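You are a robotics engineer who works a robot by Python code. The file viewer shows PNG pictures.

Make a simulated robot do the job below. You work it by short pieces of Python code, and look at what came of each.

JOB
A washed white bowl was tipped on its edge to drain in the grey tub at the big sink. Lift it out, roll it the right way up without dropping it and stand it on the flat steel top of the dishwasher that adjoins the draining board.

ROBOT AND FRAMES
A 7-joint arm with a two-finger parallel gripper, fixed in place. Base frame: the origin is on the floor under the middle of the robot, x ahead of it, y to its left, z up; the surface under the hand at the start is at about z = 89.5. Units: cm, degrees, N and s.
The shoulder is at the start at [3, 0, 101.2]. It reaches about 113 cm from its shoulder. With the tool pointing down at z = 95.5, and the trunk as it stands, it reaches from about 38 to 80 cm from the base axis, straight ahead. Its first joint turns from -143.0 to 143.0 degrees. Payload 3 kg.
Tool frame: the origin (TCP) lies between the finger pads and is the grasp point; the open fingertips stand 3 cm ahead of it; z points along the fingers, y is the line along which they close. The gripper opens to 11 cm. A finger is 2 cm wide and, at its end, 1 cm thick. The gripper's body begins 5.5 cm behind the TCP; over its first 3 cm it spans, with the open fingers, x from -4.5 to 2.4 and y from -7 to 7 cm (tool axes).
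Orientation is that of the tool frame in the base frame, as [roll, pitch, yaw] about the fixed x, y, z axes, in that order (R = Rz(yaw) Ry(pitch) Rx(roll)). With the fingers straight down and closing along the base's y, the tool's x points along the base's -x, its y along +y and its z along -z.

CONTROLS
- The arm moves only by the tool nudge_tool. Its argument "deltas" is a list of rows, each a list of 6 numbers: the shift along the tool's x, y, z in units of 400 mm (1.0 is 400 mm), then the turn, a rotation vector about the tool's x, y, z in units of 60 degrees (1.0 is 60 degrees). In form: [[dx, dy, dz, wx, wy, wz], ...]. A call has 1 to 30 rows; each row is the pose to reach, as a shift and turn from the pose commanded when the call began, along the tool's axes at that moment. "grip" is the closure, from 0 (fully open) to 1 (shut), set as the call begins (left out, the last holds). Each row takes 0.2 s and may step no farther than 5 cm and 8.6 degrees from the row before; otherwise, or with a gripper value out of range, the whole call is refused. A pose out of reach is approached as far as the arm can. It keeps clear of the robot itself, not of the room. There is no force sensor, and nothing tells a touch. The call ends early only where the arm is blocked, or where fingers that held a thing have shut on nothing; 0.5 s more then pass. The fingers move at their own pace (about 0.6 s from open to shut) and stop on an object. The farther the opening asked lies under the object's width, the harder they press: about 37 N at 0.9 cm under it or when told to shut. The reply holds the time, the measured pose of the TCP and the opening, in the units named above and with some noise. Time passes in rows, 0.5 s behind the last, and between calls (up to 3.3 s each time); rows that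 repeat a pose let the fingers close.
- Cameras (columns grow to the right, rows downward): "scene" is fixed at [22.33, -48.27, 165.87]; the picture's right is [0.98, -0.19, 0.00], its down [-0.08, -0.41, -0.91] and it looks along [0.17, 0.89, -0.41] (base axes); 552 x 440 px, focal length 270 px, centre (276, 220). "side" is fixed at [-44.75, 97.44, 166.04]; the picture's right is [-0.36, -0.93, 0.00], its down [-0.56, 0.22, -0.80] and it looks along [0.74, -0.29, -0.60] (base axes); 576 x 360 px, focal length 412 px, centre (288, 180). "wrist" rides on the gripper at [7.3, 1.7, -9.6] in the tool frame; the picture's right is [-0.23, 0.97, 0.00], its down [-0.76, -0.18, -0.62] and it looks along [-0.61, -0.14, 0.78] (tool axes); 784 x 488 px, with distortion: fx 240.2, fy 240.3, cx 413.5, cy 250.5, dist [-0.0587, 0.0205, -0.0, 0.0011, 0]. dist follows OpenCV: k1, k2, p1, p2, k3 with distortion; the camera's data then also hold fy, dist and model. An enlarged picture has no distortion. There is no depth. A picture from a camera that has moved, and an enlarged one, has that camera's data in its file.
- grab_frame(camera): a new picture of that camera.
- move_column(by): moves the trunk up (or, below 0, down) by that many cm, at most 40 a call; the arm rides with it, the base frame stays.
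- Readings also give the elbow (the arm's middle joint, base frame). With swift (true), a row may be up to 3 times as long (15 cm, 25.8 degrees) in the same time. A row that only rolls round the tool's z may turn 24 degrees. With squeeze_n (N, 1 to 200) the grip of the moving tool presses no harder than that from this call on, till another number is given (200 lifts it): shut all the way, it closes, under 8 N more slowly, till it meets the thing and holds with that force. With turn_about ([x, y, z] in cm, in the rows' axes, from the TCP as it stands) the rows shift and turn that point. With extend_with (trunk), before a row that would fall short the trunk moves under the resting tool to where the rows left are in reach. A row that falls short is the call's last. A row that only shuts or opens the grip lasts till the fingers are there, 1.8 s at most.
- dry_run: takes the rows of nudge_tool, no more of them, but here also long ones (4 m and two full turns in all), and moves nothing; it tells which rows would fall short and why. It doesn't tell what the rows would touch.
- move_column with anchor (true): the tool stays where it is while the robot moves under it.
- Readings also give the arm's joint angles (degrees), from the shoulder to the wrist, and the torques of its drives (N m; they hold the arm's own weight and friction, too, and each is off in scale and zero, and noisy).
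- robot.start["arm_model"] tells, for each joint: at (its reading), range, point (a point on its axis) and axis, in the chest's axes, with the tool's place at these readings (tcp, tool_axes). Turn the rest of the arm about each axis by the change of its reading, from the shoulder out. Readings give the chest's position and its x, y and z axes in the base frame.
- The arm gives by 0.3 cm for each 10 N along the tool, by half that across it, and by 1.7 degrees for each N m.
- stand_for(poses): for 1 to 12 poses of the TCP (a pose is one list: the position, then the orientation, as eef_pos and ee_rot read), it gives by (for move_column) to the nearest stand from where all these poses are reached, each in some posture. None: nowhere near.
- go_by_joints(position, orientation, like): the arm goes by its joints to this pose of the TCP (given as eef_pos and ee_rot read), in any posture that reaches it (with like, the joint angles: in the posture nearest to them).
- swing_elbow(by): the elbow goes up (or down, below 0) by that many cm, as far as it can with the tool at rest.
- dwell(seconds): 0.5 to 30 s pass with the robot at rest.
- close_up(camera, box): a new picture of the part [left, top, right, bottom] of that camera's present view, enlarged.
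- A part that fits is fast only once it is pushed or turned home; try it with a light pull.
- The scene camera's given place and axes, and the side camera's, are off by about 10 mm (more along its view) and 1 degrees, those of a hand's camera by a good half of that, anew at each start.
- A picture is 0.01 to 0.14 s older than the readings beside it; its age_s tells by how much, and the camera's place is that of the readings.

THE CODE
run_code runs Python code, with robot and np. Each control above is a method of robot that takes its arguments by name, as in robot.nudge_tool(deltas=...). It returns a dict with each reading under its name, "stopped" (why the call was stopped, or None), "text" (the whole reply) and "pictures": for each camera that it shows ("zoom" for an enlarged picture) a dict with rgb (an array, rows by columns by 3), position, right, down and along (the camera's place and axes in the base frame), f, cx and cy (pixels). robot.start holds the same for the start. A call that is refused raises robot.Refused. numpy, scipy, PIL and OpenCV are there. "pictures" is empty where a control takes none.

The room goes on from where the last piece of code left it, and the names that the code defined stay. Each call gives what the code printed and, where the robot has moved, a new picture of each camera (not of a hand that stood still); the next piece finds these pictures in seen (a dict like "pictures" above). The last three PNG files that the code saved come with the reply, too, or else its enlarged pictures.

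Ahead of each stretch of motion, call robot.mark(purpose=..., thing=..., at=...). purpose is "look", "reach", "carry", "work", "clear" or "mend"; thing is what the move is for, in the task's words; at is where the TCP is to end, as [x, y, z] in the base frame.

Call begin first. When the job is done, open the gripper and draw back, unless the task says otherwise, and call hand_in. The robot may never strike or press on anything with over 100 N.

Request:
begin()

```text
The code runs in /workdir/runs/start0.
time: 0.0
eef_pos: [56.85, 34.2, 120.1]
ee_rot: [-180.0, 0.0, 180.0]
opening: 11.02
joint angles: [-43.1, 15.0, 6.8, 9.1, -9.6, 32.5, 32.1]
joint torques: [-0.32, -21.52, -3.03, -3.57, 0.14, -0.12, 0.02]
elbow: [36.66, 21.61, 146.93]
trunk travel left (down, up): [-39.0, 10.0]
chest position: [0.12, -0.07, 109.51]
chest axes: [[1.0, 0.0, -0.0006], [0.0, 1.0, 0.0], [0.0006, 0.0, 1.0]]
at 0 s; pictures: scene, wrist, side
```

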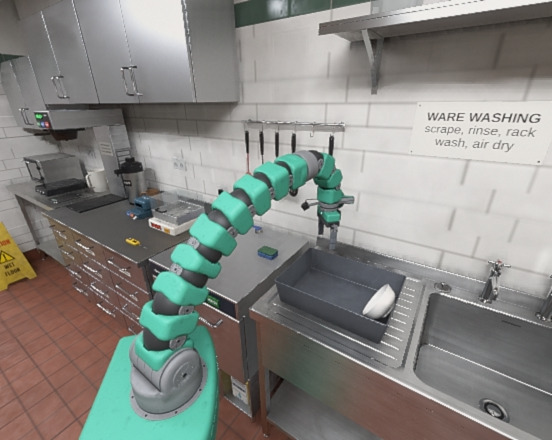

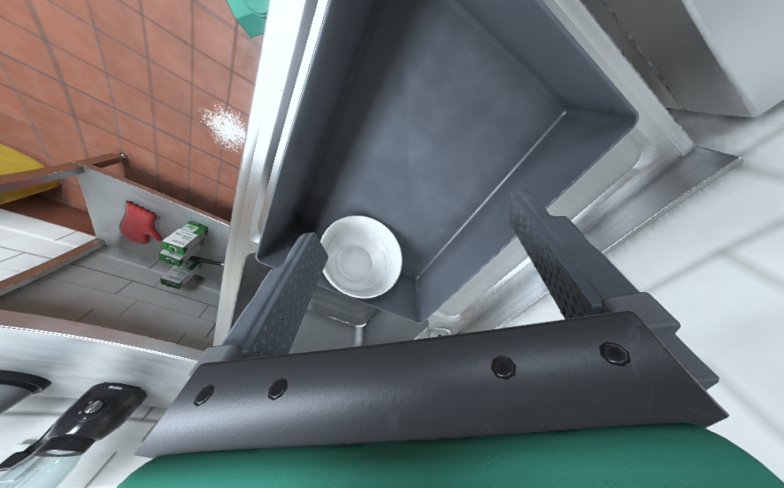

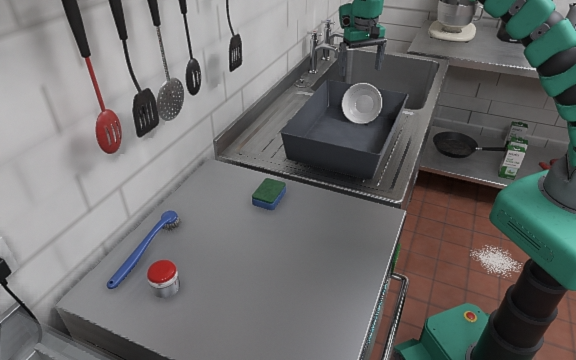

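```python
import json
s=robot.start
for k,v in s.items():
    if k not in('pictures',):
        print(k, v)
for k,v in s['pictures'].items():
    print(k,{a:b for a,b in v.items() if a!='rgb'})
from PIL import Image
z1=robot.close_up(camera='scene',box=[345,265,420,335])
z2=robot.close_up(camera='side',box=[322,68,412,138])
z3=robot.close_up(camera='wrist',box=[290,195,440,325])
for i,z in enumerate([z1,z2,z3]):
    p=z['pictures']['zoom']
    print({a:b for a,b in p.items() if a!='rgb'},p['rgb'].shape)
    Image.fromarray(p['rgb']).save(f'z{i}.png')
```

```text
stopped None
text time: 0.0
eef_pos: [56.85, 34.2, 120.1]
ee_rot: [-180.0, 0.0, 180.0]
opening: 11.02
joint angles: [-43.1, 15.0, 6.8, 9.1, -9.6, 32.5, 32.1]
joint torques: [-0.32, -21.52, -3.03, -3.57, 0.14, -0.12, 0.02]
elbow: [36.66, 21.61, 146.93]
trunk travel left (down, up): [-39.0, 10.0]
chest position: [0.12, -0.07, 109.51]
chest axes: [[1.0, 0.0, -0.0006], [0.0, 1.0, 0.0], [0.0006, 0.0, 1.0]]
time 0.0
eef_pos [56.85, 34.2, 120.1]
ee_rot [-180.0, 0.0, 180.0]
opening 11.02
joint angles [-43.1, 15.0, 6.8, 9.1, -9.6, 32.5, 32.1]
joint torques [-0.32, -21.52, -3.03, -3.57, 0.14, -0.12, 0.02]
elbow [36.66, 21.61, 146.93]
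trunk travel left (down, up) [-39.0, 10.0]
chest position [0.12, -0.07, 109.51]
chest axes [[1.0, 0.0, -0.0006], [0.0, 1.0, 0.0], [0.0006, 0.0, 1.0]]
arm_model {'at': [-43.1, 15.05, 6.8, 9.08, -9.62, 32.53, 32.09], 'range': [[-141.0, 141.0], [-24.0, 37.0], [-36.0, 36.0], [-17.0, 37.0], [-164.0, 164.0], [-39.0, 39.0], [-172.0, 172.0]], 'point': [[2.94, 0.0, -8.35], [6.93, 3.74, 13.33], [14.93, 10.06, 23.45], [36.63, 21.52, 37.62], [42.67, 25.3, 38.58], [56.8, 34.16, 30.32], [56.8, 34.16, 24.32]], 'axis': [[0.0006, 0.0, -1.0], [-2.05, 2.1904, -0.0011], [1.0309, 0.9641, -1.417], [-2.1704, 3.2941, 0.6622], [0.8397, 0.5265, 0.133], [-1.5937, 2.5417, -0.0004], [0.0008, 0.0003, -1.0]], 'slides': [False, False, False, False, False, False, False], 'tcp': [56.81, 34.16, 10.82], 'tool_axes': [[-1.0, 0.0001, -0.0008], [0.0001, 1.0, 0.0003], [0.0008, 0.0003, -1.0]]}
scene {'position': array([ 22.33, -48.27, 165.87]), 'right': array([ 0.9815, -0.1916,  0.    ]), 'down': array([-0.0793, -0.4063, -0.9103]), 'along': array([ 0.1744,  0.8934, -0.414 ]), 'f': 269.7, 'cx': 276.0, 'cy': 220.0, 'age_s': 0.067}
wrist {'position': array([ 49.76,  35.86, 129.88]), 'right': array([2.266e-01, 9.740e-01, 4.000e-04]), 'down': array([ 0.7616, -0.1775,  0.6232]), 'along': array([ 0.6071, -0.1409, -0.782 ]), 'f': 240.2, 'cx': 413.5, 'cy': 250.5, 'fy': 240.3, 'dist': array([-0.0587,  0.0205, -0.    ,  0.0011,  0.    ]), 'model': 'radial', 'age_s': 0.015}
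side {'position': array([-44.75,  97.44, 166.04]), 'right': array([-0.3623, -0.9321,  0.    ]), 'down': array([-0.5614,  0.2182, -0.7983]), 'along': array([ 0.744 , -0.2892, -0.6023]), 'f': 412.5, 'cx': 288.0, 'cy': 180.0, 'age_s': 0.106}
{'position': array([ 22.33, -48.27, 165.87]), 'right': array([ 0.9815, -0.1916,  0.    ]), 'down': array([-0.0793, -0.4063, -0.9103]), 'along': array([ 0.1744,  0.8934, -0.414 ]), 'f': 1695.3, 'cx': -393.4, 'cy': -282.9, 'age_s': 0.067} (440, 552, 3)
{'position': array([-44.75,  97.44, 166.04]), 'right': array([-0.3623, -0.9321,  0.    ]), 'down': array([-0.5614,  0.2182, -0.7983]), 'along': array([ 0.744 , -0.2892, -0.6023]), 'f': 2121.3, 'cx': -118.3, 'cy': 576.0, 'age_s': 0.106} (360, 576, 3)
{'position': array([ 49.76,  35.86, 129.88]), 'right': array([2.266e-01, 9.740e-01, 4.000e-04]), 'down': array([ 0.7616, -0.1775,  0.6232]), 'along': array([ 0.6071, -0.1409, -0.782 ]), 'f': 885.5, 'cx': 575.4, 'cy': 208.2, 'age_s': 0.015} (488, 784, 3)
at 0 s; pictures: z0.png, z1.png, z2.png
```

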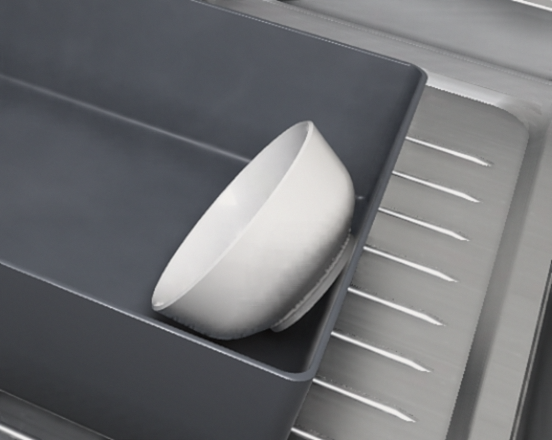

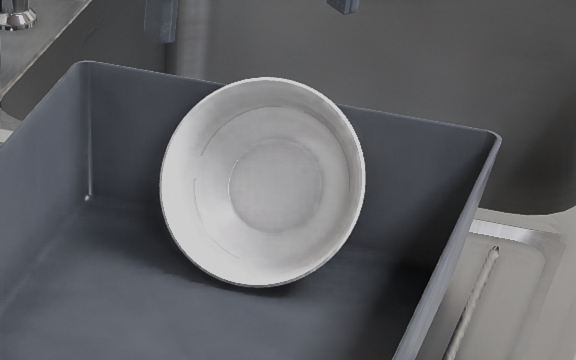

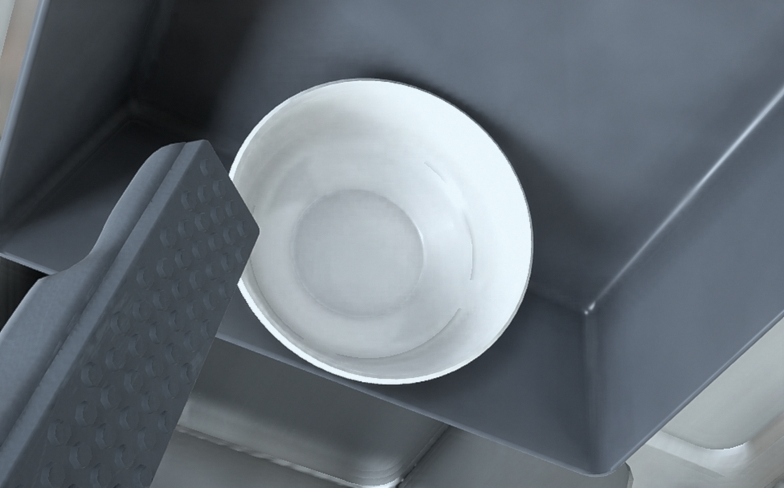

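```python
Z=[z['pictures']['zoom'] for z in (z1,z2,z3)]
za=robot.close_up(camera='scene',box=[240,225,440,385])['pictures']['zoom']
zb=robot.close_up(camera='side',box=[250,65,442,200])['pictures']['zoom']
zc=robot.close_up(camera='wrist',box=[200,0,700,350])['pictures']['zoom']
for n,p in zip('abc',(za,zb,zc)):
    print({a:b for a,b in p.items() if a in('f','cx','cy')})
    im=Image.fromarray(p['rgb']); im.resize((im.width*2,im.height*2),Image.LANCZOS).save(f'z{n}.png')
```

```text
{'f': 741.7, 'cx': 100.0, 'cy': -13.8}
{'f': 1099.9, 'cx': 133.3, 'cy': 306.7}
{'f': 321.6, 'cx': 342.0, 'cy': 349.3}
at 0 s; pictures: za.png, zb.png, zc.png
```

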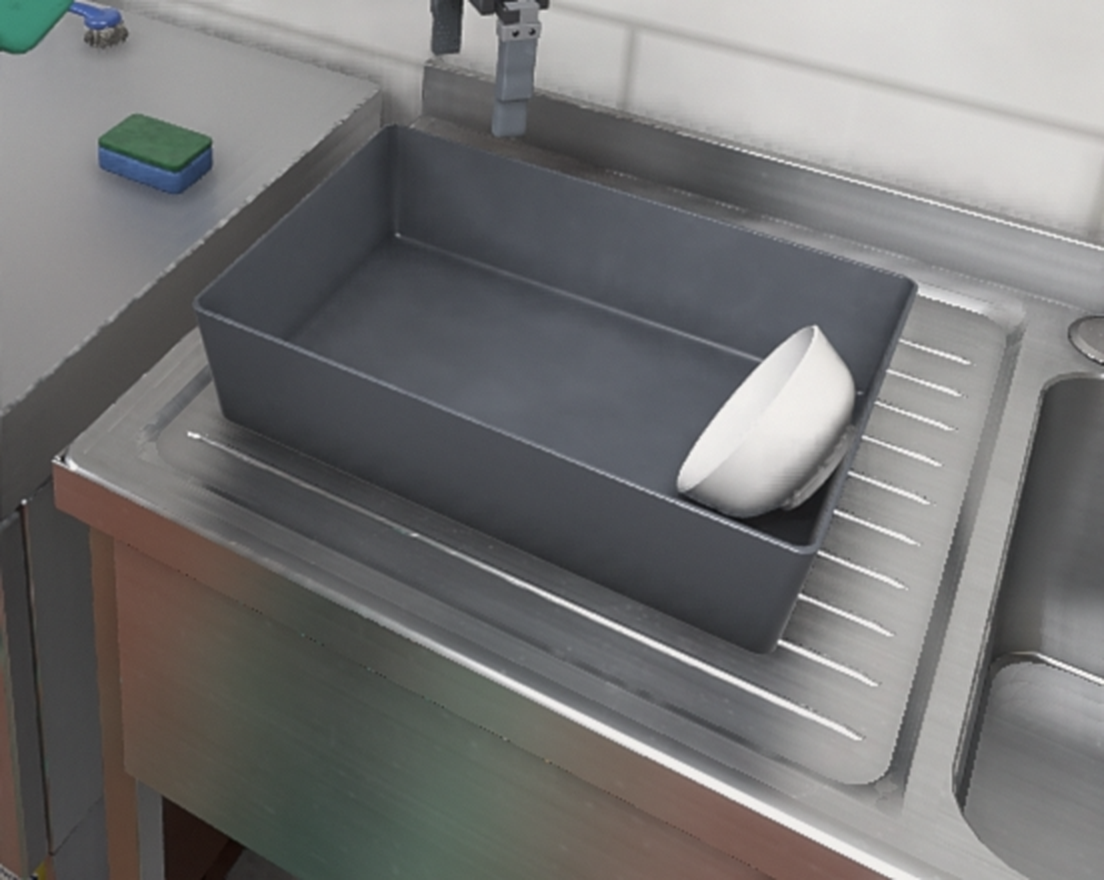

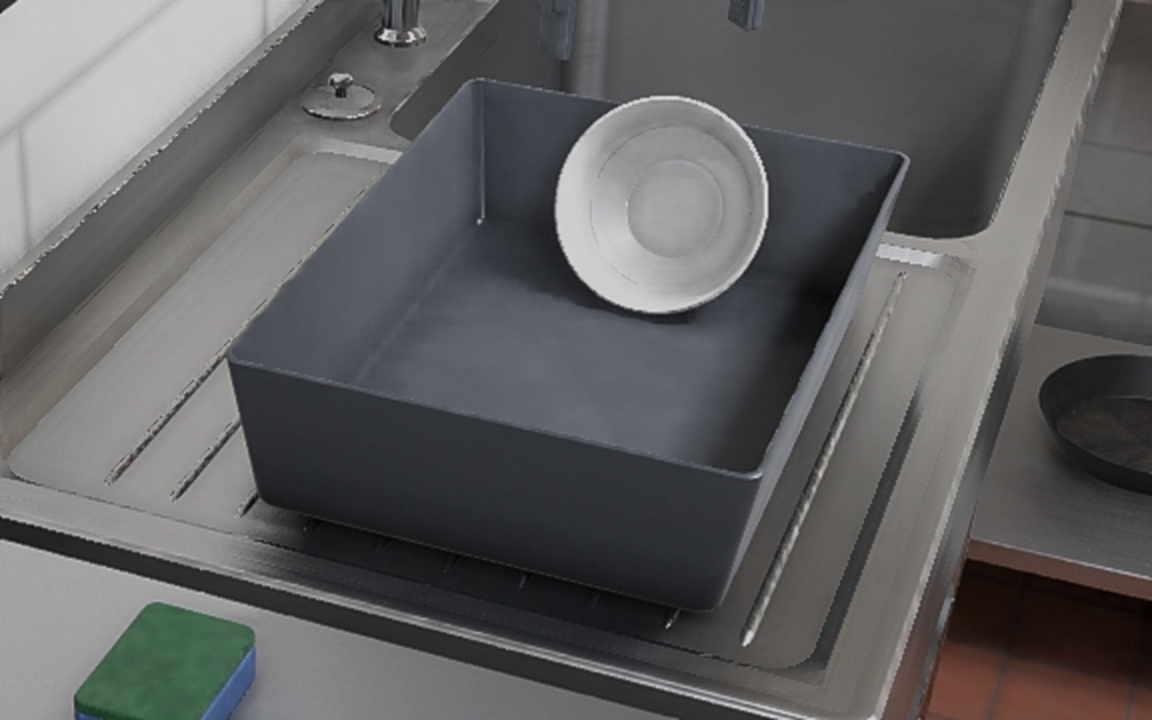

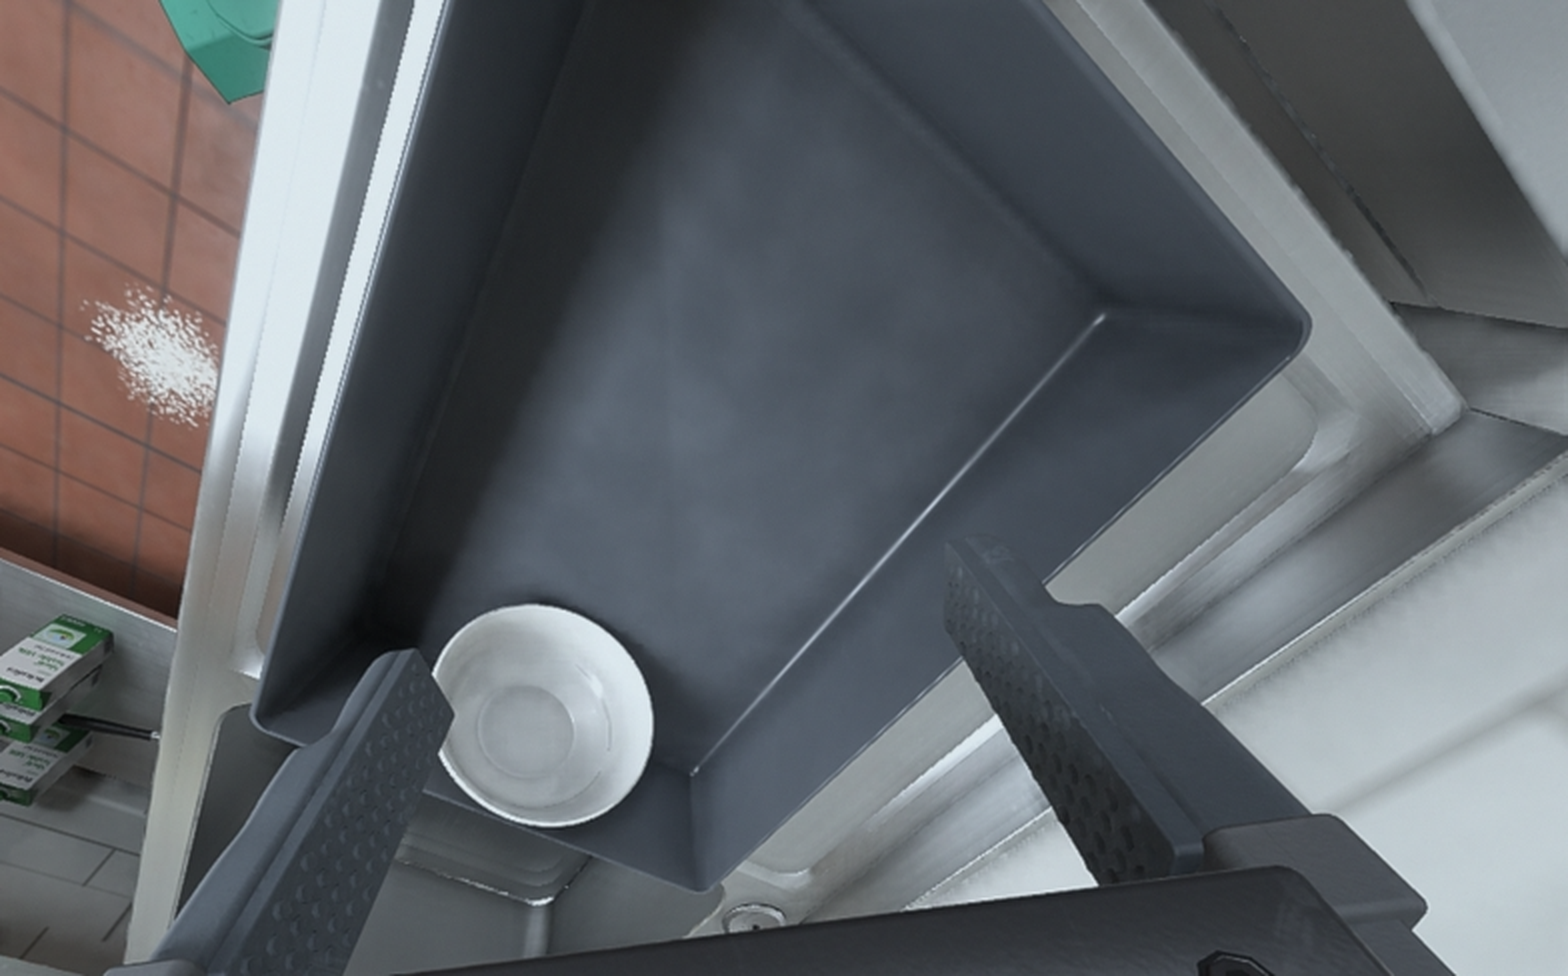

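```python
import cv2
from scipy.spatial.transform import Rotation as Rot
from scipy.optimize import least_squares
np.set_printoptions(precision=2,suppress=True,linewidth=160)
def ray(p,u,v):
    x=(u-p['cx'])/p['f']; y=(v-p['cy'])/p.get('fy',p['f'])
    if p.get('dist') is not None:
        K=np.array([[p['f'],0,p['cx']],[0,p['fy'],p['cy']],[0,0,1]])
        x,y=cv2.undistortPoints(np.array([[[u,v]]],float),K,np.array(p['dist']))[0,0]
    d=np.array(p['right'])*x+np.array(p['down'])*y+np.array(p['along'])
    return np.array(p['position'],float),d/np.linalg.norm(d)
def proj(p,X):
    X=np.atleast_2d(X)-p['position']
    x=X@p['right']/(X@p['along']); y=X@p['down']/(X@p['along'])
    if p.get('dist') is not None:
        k1,k2,p1,p2,k3=p['dist']; r=x*x+y*y; g=1+k1*r+k2*r*r+k3*r**3
        x,y=x*g+2*p1*x*y+p2*(r+2*x*x), y*g+p1*(r+2*y*y)+2*p2*x*y
    return np.c_[x*p['f']+p['cx'],y*p.get('fy',p['f'])+p['cy']]
def tri(*rs):
    A=np.zeros((3,3));b=np.zeros(3)
    for o,d in rs:
        M=np.eye(3)-np.outer(d,d);A+=M;b+=M@o
    X=np.linalg.solve(A,b)
    return X,np.array([np.linalg.norm(np.cross(X-o,d)) for o,d in rs])
def onz(r,z):
    o,d=r; return o+d*(z-o[2])/d[2]
h=lambda p,u,v:ray(p,u/2,v/2)
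print('far back',tri(h(za,917,282),h(zb,474,79),h(zc,706,892)))
print('far front',tri(h(za,812,553),h(zb,908,155),h(zc,252,725)))
print('near back',tri(h(za,390,125),h(zb,228,356),h(zc,1312,325)))
print('near front',tri(h(za,194,304),h(zb,757,479)))
print('floor far back',tri(h(za,860,394),h(zb,481,221),h(zc,695,772)))
print('floor near back',tri(h(za,397,236),h(zc,1101,318)))
print('sponge',tri(h(za,155,140),h(zb,167,662)))
print('tips',tri(h(za,509,134),h(zb,746,28)),tri(h(za,445,53),h(zb,555,59)))
zd=robot.close_up(camera='scene',box=[135,200,325,330])['pictures']['zoom']
ze=robot.close_up(camera='side',box=[40,140,430,360])['pictures']['zoom']
zf=robot.close_up(camera='scene',box=[280,150,380,260])['pictures']['zoom']
zg=robot.close_up(camera='side',box=[320,0,410,90])['pictures']['zoom']
for n,p in zip('de',(zd,ze)):
    im=Image.fromarray(p['rgb']); im.resize((im.width*2,im.height*2),Image.LANCZOS).save(f'z{n}.png')
im=Image.new('RGB',(552+576,440)); im.paste(Image.fromarray(zf['rgb']),(0,0)); im.paste(Image.fromarray(zg['rgb']),(552,0)); im.resize((im.width*3//2,im.height*3//2),Image.LANCZOS).save('zfg.png')
```

```text
far back (array([ 90.32,  28.49, 101.04]), array([0.16, 0.35, 0.44]))
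far front (array([ 68.02,   6.45, 101.39]), array([0.17, 0.62, 0.59]))
near back (array([ 59.98,  59.08, 100.42]), array([0.42, 0.26, 0.39]))
near front (array([ 38.37,  36.8 , 100.31]), array([0.2, 0.2]))
floor far back (array([87.75, 28.49, 91.  ]), array([0.24, 0.44, 0.52]))
floor near back (array([60.39, 56.39, 90.16]), array([0.16, 0.16]))
sponge (array([41.16, 69.54, 94.65]), array([0.16, 0.16]))
tips (array([ 57.4 ,  28.43, 117.19]), array([0.04, 0.04])) (array([ 57.49,  40.48, 116.99]), array([0.11, 0.11]))
at 0 s; pictures: zd.png, ze.png, zfg.png
```

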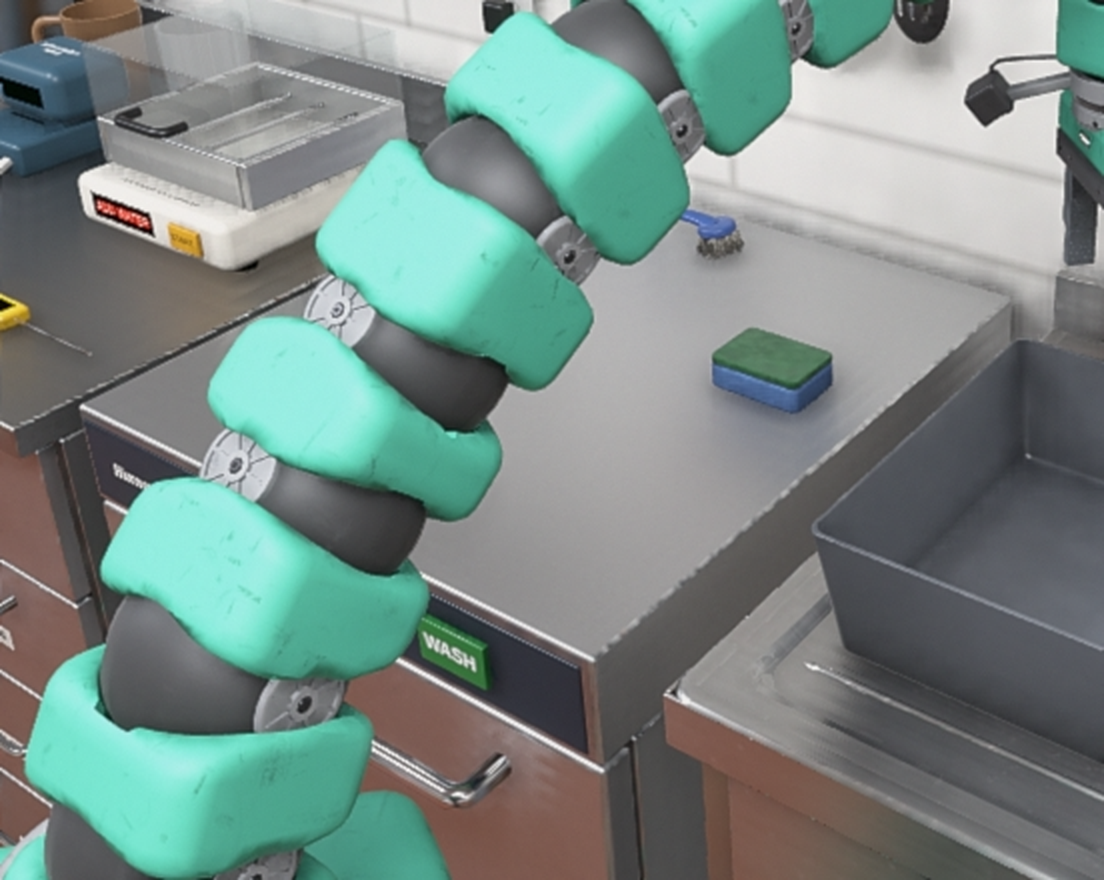

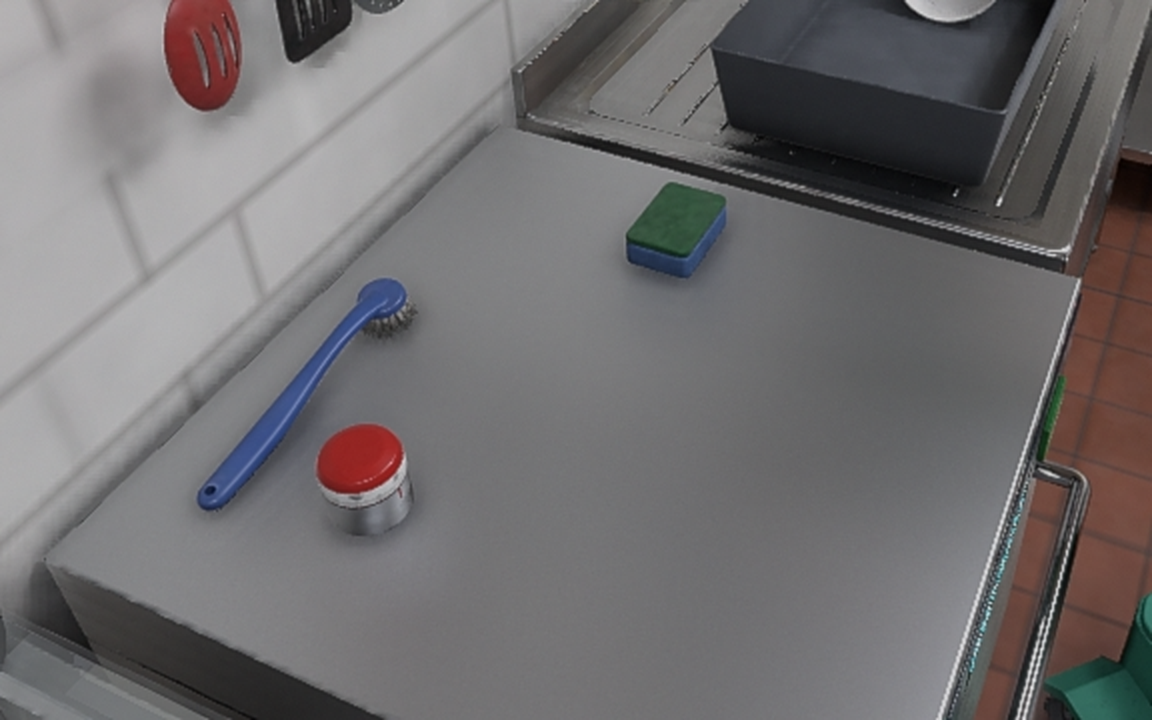

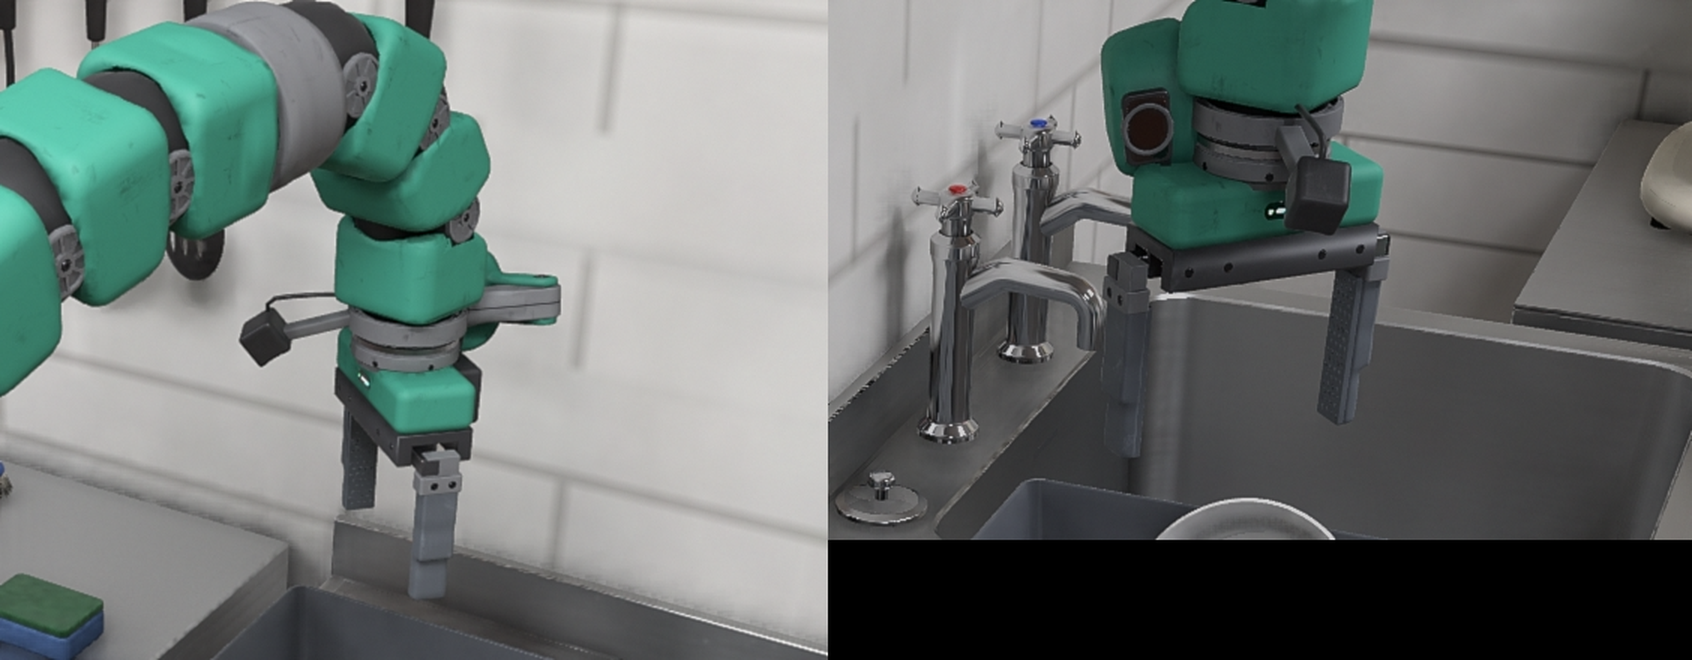

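```python
print('dw front-right',tri(h(zd,594,658),h(ze,1081,279)))
print('dw back-right',tri(h(zd,1011,299),h(ze,500,126)))
print('sponge bottom',tri(h(zd,793,412),h(ze,727,224)),tri(h(zd,713,383),h(ze,686,278)))
print('brush',tri(h(zd,718,222),h(ze,382,294)))
print('sink corner',tri(h(zd,667,692),h(ze,1068,260)))
for z in(91,92): print(onz(h(zd,80,405),z),onz(h(ze,46,560),z),onz(h(ze,370,510),z))
def contour(p,seed,th):
    g=cv2.GaussianBlur(p['rgb'].astype(np.float32).mean(2),(0,0),0.7)
    m=(g>th).astype(np.uint8)
    n,l=cv2.connectedComponents(m)
    m=(l==l[seed[1],seed[0]]).astype(np.uint8)
    c=max(cv2.findContours(m,cv2.RETR_EXTERNAL,cv2.CHAIN_APPROX_NONE)[0],key=len)[:,0,:]
    return c
C=[contour(Z[0],(280,230),125),contour(Z[1],(200,200),100),contour(Z[2],(480,200),150)]
for i in range(3):
    im=cv2.resize(Z[i]['rgb'],None,fx=2,fy=2,interpolation=cv2.INTER_CUBIC)
    for u,v in C[i][::4]: cv2.circle(im,(int(2*u+1),int(2*v+1)),1,(255,0,0),-1)
    Image.fromarray(im).save(f'z{i}.png')
```

```text
dw front-right (array([23.  , 36.79, 91.65]), array([0.37, 0.37]))
dw back-right (array([66.92, 81.14, 91.37]), array([0.18, 0.18]))
sponge bottom (array([41.97, 64.37, 91.76]), array([0.09, 0.09])) (array([35.93, 70.7 , 91.61]), array([0., 0.]))
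brush (array([40.11, 97.18, 94.59]), array([0.15, 0.15]))
sink corner (array([27.67, 34.73, 89.66]), array([0.4, 0.4]))
[-18.84  78.7   91.  ] [ 24.18 124.29  91.  ] [ 20.19 101.67  91.  ]
[-18.29  77.    92.  ] [ 23.26 123.93  92.  ] [ 19.33 101.61  92.  ]
at 0 s; pictures: z0.png, z1.png, z2.png
```

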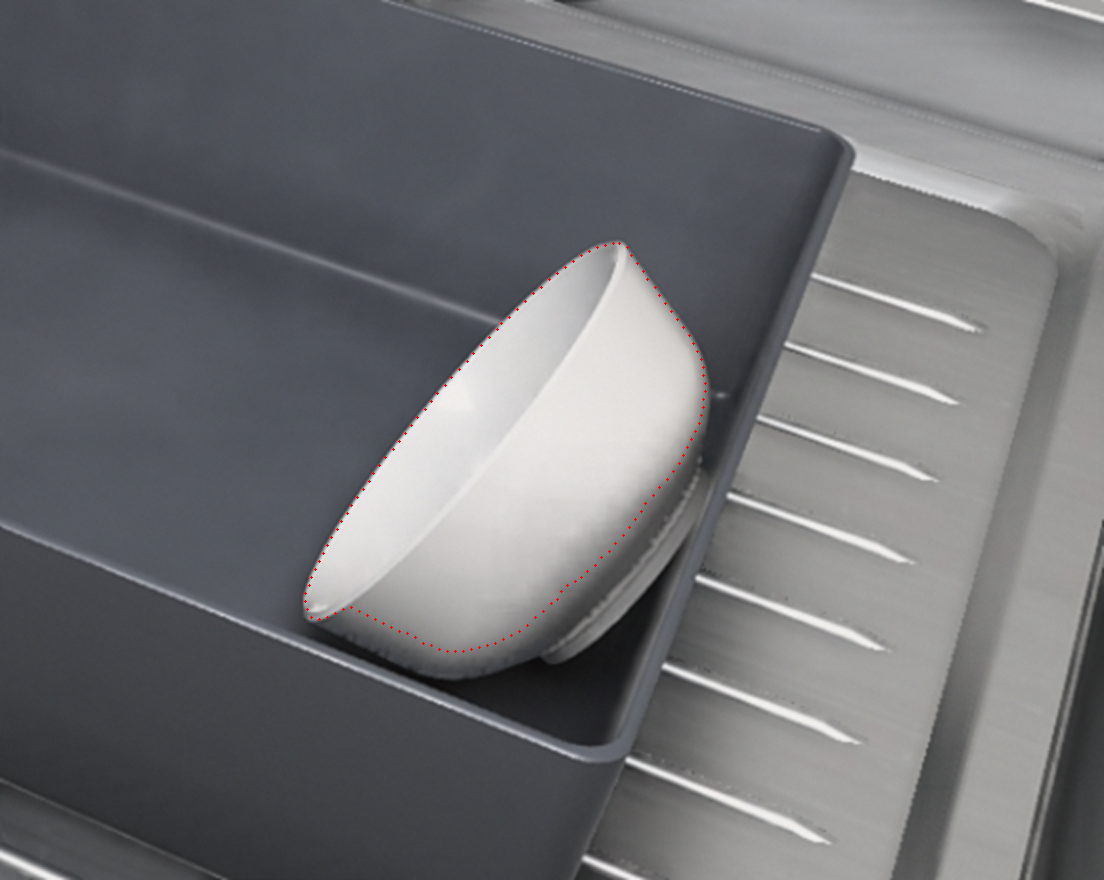

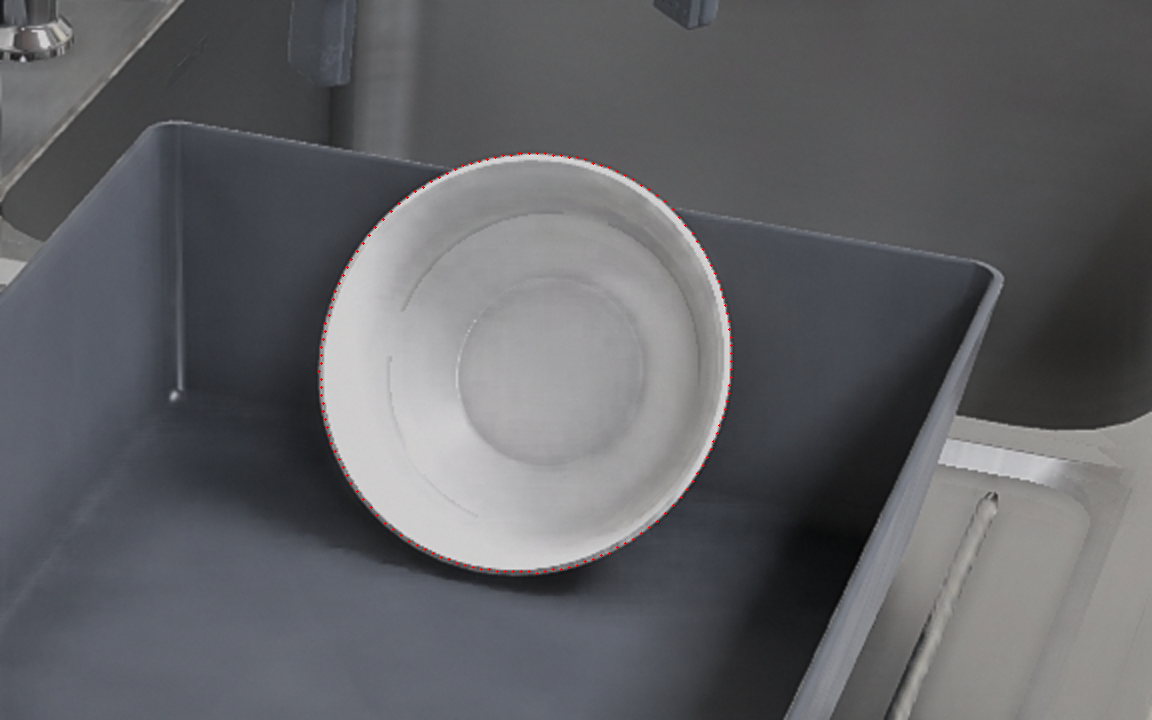

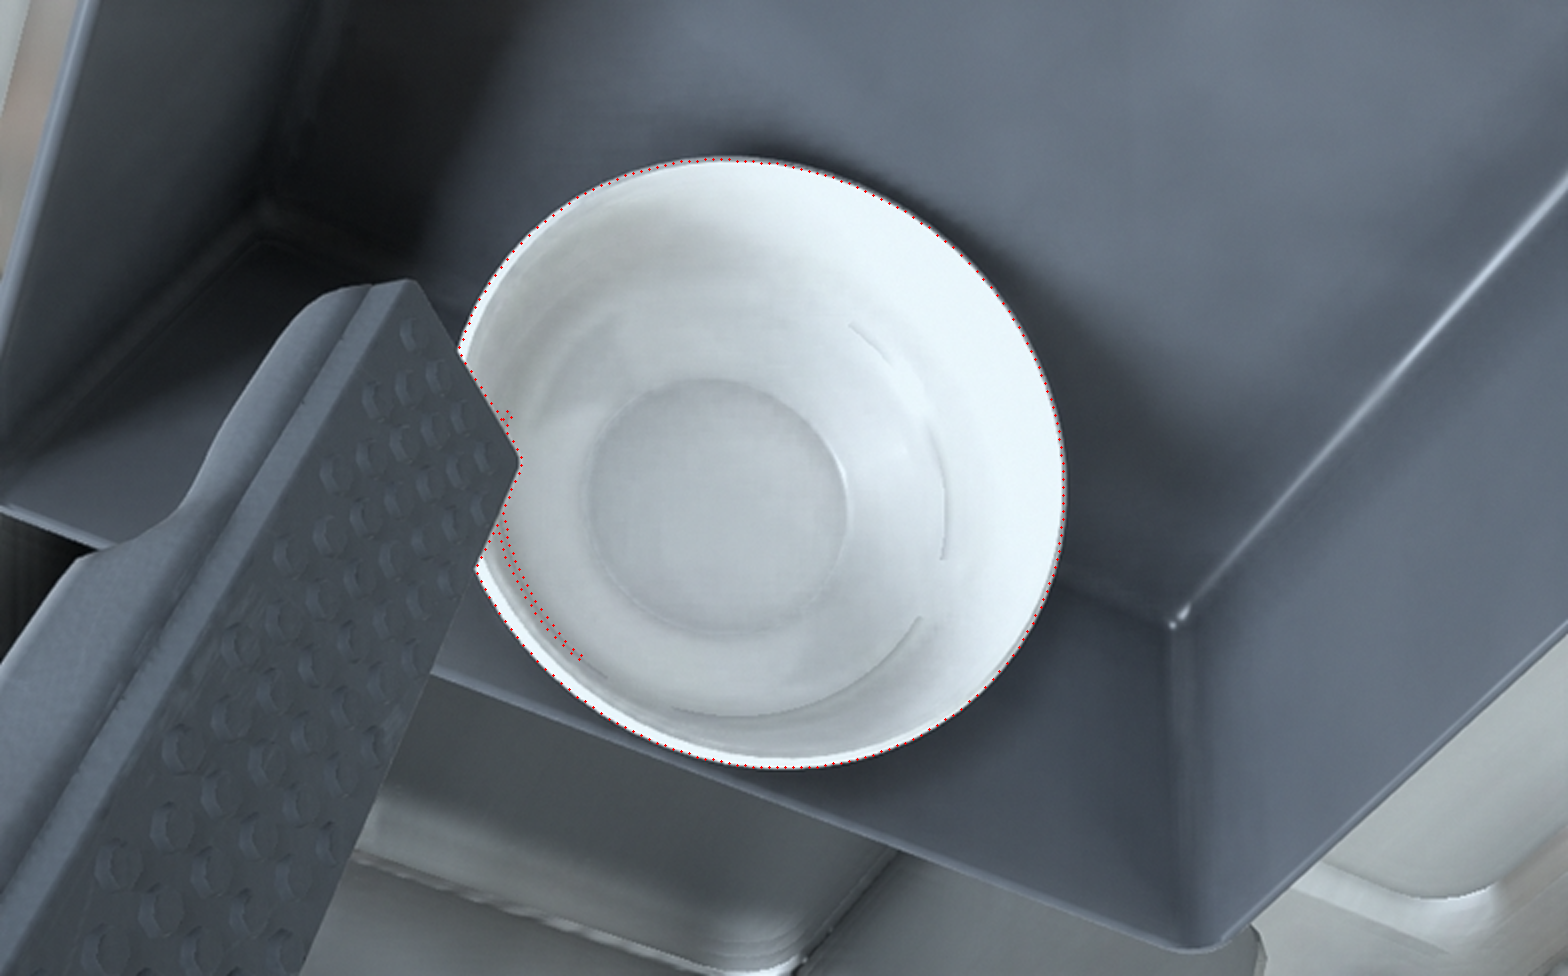

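```python
def adj(p,c):
    q=dict(p); R=Rot.from_rotvec(np.radians(c[3:6])).as_matrix()
    q['position']=np.array(p['position'])+c[:3]
    for k in('right','down','along'): q[k]=R@np.array(p[k])
    return q
def nvec(az,el): 
    az,el=np.radians([az,el]); return np.array([np.cos(az)*np.cos(el),np.sin(az)*np.cos(el),np.sin(el)])
def circ(c,n,r,N=720):
    a=np.cross(n,[0.3,0.1,1.]) if abs(n[2])<0.9 else np.cross(n,[1,0,0.]); a/=np.linalg.norm(a); b=np.cross(n,a); t=np.linspace(0,2*np.pi,N+1)
    return c+r*(np.outer(np.cos(t),a)+np.outer(np.sin(t),b))
def cdist(p,X,pts):
    P=proj(p,X); A=P[:-1]; D=P[1:]-A; M=A+D/2
    i=np.argmin(((pts[:,None]-M[None])**2).sum(2),1)
    d=D[i]/np.linalg.norm(D[i],axis=1)[:,None]; e=pts-A[i]
    return d[:,0]*e[:,1]-d[:,1]*e[:,0]
r0=np.array([(612,240),(570,258),(520,300),(460,364),(400,436),(350,505),(315,565),(303,603),(316,622),(350,603),(400,560),(460,497),(520,425),(580,343),(615,285),(627,252)])/2
r1=C[1][::20]+0.5; r1=r1+0.6*(r1-r1.mean(0))/np.linalg.norm(r1-r1.mean(0),axis=1)[:,None]
c2=C[2]; c2=c2[(c2[:,0]>300)|(c2[:,1]<165)]; r2=c2[::24]+0.5; m=np.array([380,231]); r2=r2+1.5*(r2-m)/np.linalg.norm(r2-m,axis=1)[:,None]
T0=np.array(s['eef_pos'])
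def res(x):
    cs,cd,cw=x[:6],x[6:12],x[12:18]
    A,B,Cc=adj(za,cs),adj(zb,cd),adj(zc,cw); D,E=adj(zd,cs),adj(ze,cd)
    out=[cs[:3]/0.7,cs[3:]/0.6,cd[:3]/0.7,cd[3:]/0.6,cw[:3]/0.35,cw[3:]/0.35]
    tx,ty,tz,ta,L,W=x[18:24]; u=nvec(ta,0); v=nvec(ta+90,0); c=np.array([tx,ty,tz])
    def o(p,X,uv,sg=1.0): out.append((proj(p,X)[0]-np.array(uv)/2)/sg)
    X=c+L*u+W*v; o(A,X,(917,282));o(B,X,(474,79));o(Cc,X,(706,892),1.5)
    X=c+L*u-W*v; o(A,X,(812,553));o(B,X,(908,155));o(Cc,X,(252,725),1.5)
    X=c-L*u+W*v; o(A,X,(390,125));o(B,X,(228,356));o(Cc,X,(1312,325),2)
    X=c-L*u-W*v; o(A,X,(194,304));o(B,X,(757,479))
    X=np.array([x[24],x[25],x[28]]); o(D,X,(594,658));o(E,X,(1081,279))
    X=np.array([x[26],x[27],x[28]]); o(D,X,(1011,299));o(E,X,(500,126))
    X=T0+[0,-5.95,-3]; o(A,X,(509,134),1.5);o(B,X,(746,25),1.5)
    X=T0+[0,5.95,-3]; o(A,X,(445,53),1.5);o(B,X,(555,55),1.5)
    W2=adj(Z[2],cw)
    o(W2,T0+[-1,-5.51,-3],(412,280),8);o(W2,T0+[1,-5.51,-3],(520,461),8)
    o(Cc,T0+[-1,5.51,-3],(947,538),3);o(Cc,T0+[1,5.51,-3],(944,626),3)
    X=circ(x[29:32],nvec(x[32],x[33]),x[34])
    out+= [cdist(adj(Z[0],cs),X,r0)/1.5,cdist(adj(Z[1],cd),X,r1)/1.5,cdist(W2,X,r2)/1.5]
    return np.concatenate(out)
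x0=np.r_[np.zeros(18),64,32.7,101,-45,21.5,15.6,23,36.8,66.9,81.1,91.5,72,23,98,135,35,7]
sol=least_squares(res,x0); x=sol.x
cov=np.linalg.inv(sol.jac.T@sol.jac); sd=np.sqrt(np.diag(cov))
print(sol.cost); print(x[:18].reshape(3,6)); print('tub',x[18:24],sd[18:24]); print('dw',x[24:29],sd[24:29]); print('bowl',x[29:],sd[29:]); print(sol.fun[18:])
CS,CD,CW=x[:6],x[6:12],x[12:18]
bc=x[29:32].copy(); bn=nvec(x[32],x[33]); br=x[34]
# profile from silhouette in scene
S=adj(Z[0],CS)
def prof(p,uv,c,n):
    o,d=ray(p,uv[0]/2,uv[1]/2)
    w=np.cross(d,n); w/=np.linalg.norm(w)
    t=np.linalg.lstsq(np.c_[d,-n],c-o,rcond=None)[0]
    return round(abs((o-c)@w),2),round(t[1],2)
for uv in [(627,246),(645,272),(665,300),(685,328),(700,355),(708,385),(707,420),(700,460),(708,472),(711,480),(320,626),(350,645),(385,664),(415,676),(445,680),(480,676),(510,668),(540,657),(552,664)]: print(uv,prof(S,uv,bc,bn))
```

```text
19.162044917721897
[[-0.47 -1.42  0.16  0.46  0.57  0.04]
 [ 0.81 -0.54 -0.56 -0.2   0.22 -0.15]
 [-0.16  0.13 -1.18  0.25  0.03  0.05]]
tub [ 63.41  32.52 100.63 -44.9   21.42  15.45] [0.13 0.11 0.14 0.22 0.11 0.08]
dw [22.03 36.72 65.48 80.35 92.06] [0.21 0.25 0.31 0.29 0.22]
bowl [ 72.89  22.04  97.32 134.7   27.16   7.32] [0.15 0.12 0.15 0.35 0.29 0.03]
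[-0.44  0.11 -0.28 -0.01 -0.88  0.5  -0.11  0.33 -0.51  0.41  0.13  0.59  0.01 -1.05  0.06  0.7  -0.43  0.61 -0.87 -0.13  0.16 -0.5  -0.07  0.43 -0.42  0.1
 -0.24 -0.34  0.16 -0.48  0.31  0.18 -0.57  0.07  0.74 -0.28  0.3   0.1   0.23 -0.56  0.49  0.04 -0.67 -0.26 -0.46 -0.48 -0.78  0.44  0.65  0.25  0.24  0.31
  0.27 -0.26  0.74  0.22 -0.11 -0.44 -0.59 -0.26  0.47  1.06  0.25 -0.03 -0.08  0.12 -0.2   0.07  0.28 -0.17 -0.11  0.58  0.48  0.43 -0.15 -0.12 -0.34  0.15
  0.02  0.22  0.39  0.16  0.03  0.23 -0.28 -0.27 -0.17  0.04  0.16  0.    0.22  0.05  0.31  0.05 -0.03  0.07  0.04 -0.12 -0.66 -0.09 -0.03 -0.15  0.15  0.33
  0.11  0.23  0.01 -0.07  0.04 -0.64 -0.57  0.09  0.05 -0.35  0.02 -0.01  0.11 -0.25 -0.52 -0.3 ]
(627, 246) (np.float64(7.29), np.float64(-0.26))
(645, 272) (np.float64(7.02), np.float64(-1.09))
(665, 300) (np.float64(6.74), np.float64(-2.0))
(685, 328) (np.float64(6.47), np.float64(-2.89))
(700, 355) (np.float64(6.12), np.float64(-3.67))
(708, 385) (np.float64(5.58), np.float64(-4.36))
(707, 420) (np.float64(4.76), np.float64(-4.95))
(700, 460) (np.float64(3.72), np.float64(-5.5))
(708, 472) (np.float64(3.6), np.float64(-5.87))
(711, 480) (np.float64(3.47), np.float64(-6.07))
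(320, 626) (np.float64(7.22), np.float64(-0.45))
(350, 645) (np.float64(7.07), np.float64(-1.41))
(385, 664) (np.float64(6.82), np.float64(-2.47))
(415, 676) (np.float64(6.52), np.float64(-3.3))
(445, 680) (np.float64(6.04), np.float64(-3.99))
(480, 676) (np.float64(5.28), np.float64(-4.66))
(510, 668) (np.float64(4.53), np.float64(-5.15))
(540, 657) (np.float64(3.72), np.float64(-5.58))
(552, 664) (np.float64(3.65), np.float64(-5.95))
at 0 s; pictures: none, as the robot has not moved
```

```python
from scipy.spatial.transform import Slerp
def pose(r): return np.array(r['eef_pos'],float),Rot.from_euler('xyz',r['ee_rot'],degrees=True)
cmdP,cmdR=pose(s)
def rows(path):
    return [list(map(float,np.r_[cmdR.inv().apply(P-cmdP)/40,(cmdR.inv()*R).as_rotvec(degrees=True)/60])) for P,R in path]
def run(path,**k):
    global cmdP,cmdR,last
    last=robot.nudge_tool(deltas=rows(path),**k)
    cmdP,cmdR=path[-1]
    P,R=pose(last); print(last['text']); print('stopped',last['stopped'],'err',P-cmdP,(R*cmdR.inv()).as_rotvec(degrees=True))
    return last
sm=lambda t:(lambda t:t*t*(3-2*t))(np.clip(t,0,1))
def line(P,R,n,P0=None,R0=None):
    P0=cmdP if P0 is None else P0; R0=cmdR if R0 is None else R0
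    sl=Slerp([0,1],Rot.concatenate([R0,R]))
    return [(P0+(P-P0)*sm(t),sl(sm(t))) for t in np.arange(1,n+1)/n]
def grasp(bc,bn,fl=15,depth=2.8):
    r=np.array([0,0,1.])-bn[2]*bn; r/=np.linalg.norm(r)
    a=np.radians(fl); zt=-(np.cos(a)*bn+np.sin(a)*r); yt=-np.cos(a)*r+np.sin(a)*bn
    R=Rot.from_matrix(np.c_[np.cross(yt,zt),yt,zt])
    return bc+r*(br-0.15)+zt*(depth-3),R
gP,gR=grasp(bc,bn); print(gP,gR.as_euler('xyz',degrees=True),gR.as_matrix().T)
preP=gP-gR.apply([0,0,7])
ax=np.cross(bn,[0,0,1]); Rup=Rot.from_rotvec(ax/np.linalg.norm(ax)*np.arccos(bn[2]))
for yaw in (0,20,40):
    Rt=Rot.from_euler('z',yaw,degrees=True)*Rup
    pP=np.array([20,65,98.1])+Rt.apply(gP-bc); pR=Rt*gR
    path=[(preP,gR),(gP,gR),(gP+[-2,2,13],gR),(pP+[20,-14,17],pR),(pP+[0,0,6],pR),(pP,pR),(pP-pR.apply([0,0,12]),pR)]
    print(yaw,pP,robot.dry_run(deltas=rows(path))['text'])
# sensitivity without the finger terms of the wrist camera
def res2(x):
    r=res(x); r[18+38:18+46]=0; return r
x2=least_squares(res2,x).x; print(x2[:18].reshape(3,6),x2[18:])
```

```text
[ 75.08  19.82 103.84] [-132.16    0.   -135.3 ] [[-0.71 -0.7   0.  ]
 [-0.47  0.48 -0.74]
 [ 0.52 -0.53 -0.67]]
0 [25.08 59.87 98.29] every row is in reach
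20 [26.53 61.91 98.29] every row is in reach
40 [27.19 64.33 98.29] every row is in reach
[[-0.52 -1.49  0.22  0.48  0.52  0.03]
 [ 0.64 -0.49 -0.55 -0.19  0.15 -0.13]
 [ 0.02  0.21 -0.97  0.23  0.26 -0.  ]] [ 63.48  32.55 100.69 -44.9   21.45  15.48  22.05  36.75  65.57  80.44  92.08  72.97  22.05  97.39 134.68  27.17   7.33]
at 0 s; pictures: scene, wrist, side
```

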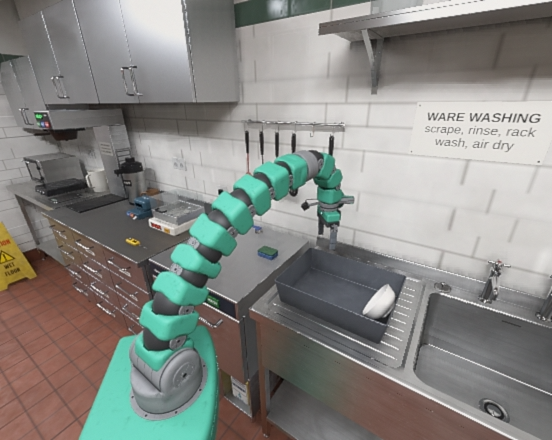

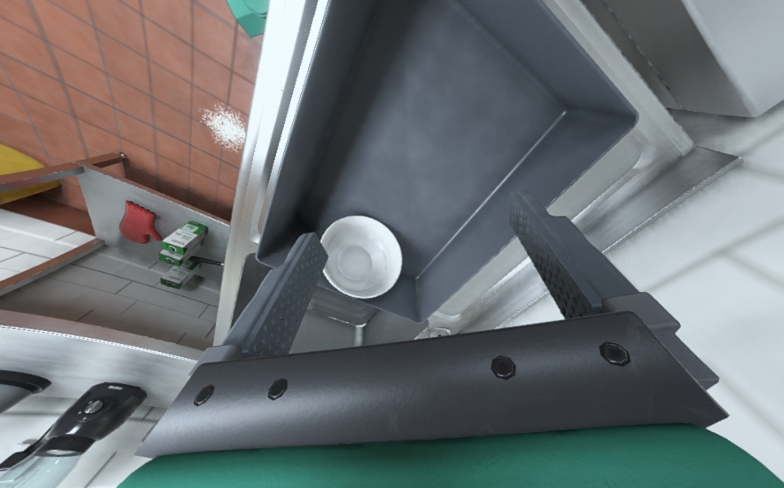

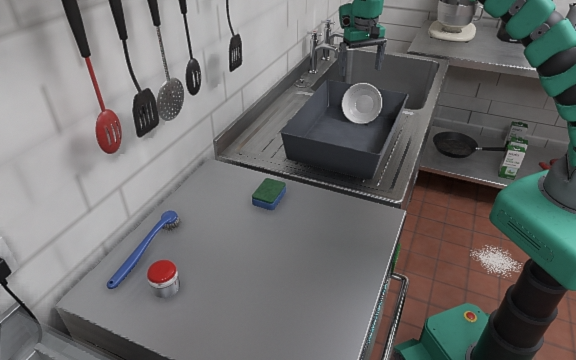

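```python
robot.mark(purpose='reach',thing='white bowl',at=[float(v) for v in gP])
run(line(preP,gR,13),grip=0.62)
def model(c,n): return [circ(c,n,br,90),circ(c-6.0*n,n,3.6,60)]
def overlay(p,cc,curves,name,k=2):
    im=cv2.resize(p['rgb'],None,fx=k,fy=k,interpolation=cv2.INTER_CUBIC); q=adj(p,cc)
    for X in curves:
        for u,v in proj(q,X): cv2.circle(im,(int(round(k*u)),int(round(k*v))),1,(255,0,0),-1)
    Image.fromarray(im).save(name)
def fingers(r):
    P,R=pose(r); o=r['opening']/2
    return [P+R.apply([[a,b*o,z] for a in(-1,1) for b in(-1,1) for z in np.linspace(-3,3,13)])]
R0=pose(s)[1]
def cwat(R):
    D=R*R0.inv(); return np.r_[D.apply(CW[:3]),D.apply(CW[3:])]
y0=robot.close_up(camera='scene',box=[330,245,425,330])['pictures']['zoom']
y1=robot.close_up(camera='side',box=[315,45,420,135])['pictures']['zoom']
y2=robot.grab_frame(camera='wrist')['pictures']['wrist']
cur=model(bc,bn)+fingers(last)
overlay(y0,CS,cur,'a.png');overlay(y1,CD,cur,'b.png');overlay(y2,cwat(cmdR),cur,'c.png')
```

```text
time: 3.6
eef_pos: [71.61, 23.56, 108.75]
ee_rot: [-132.4, 0.1, -135.6]
opening: 4.23
joint angles: [-23.5, 18.8, -9.4, 13.5, -40.3, 23.1, 10.3]
joint torques: [-0.6, -22.45, 0.61, -2.43, -1.38, -0.07, -0.01]
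elbow: [39.83, 26.19, 135.7]
joints allow a turn about the tool's z of: [160.0, -180.0]
trunk travel left (down, up): [-39.0, 10.0]
chest position: [0.1, -0.07, 109.51]
chest axes: [[1.0, 0.0, -0.0005], [0.0, 1.0, 0.0], [0.0005, 0.0, 1.0]]
stopped None err [0.18 0.06 0.21] [ 0.24  0.09 -0.3 ]
at 4 s; pictures: scene, wrist, side, a.png, b.png, c.png
```

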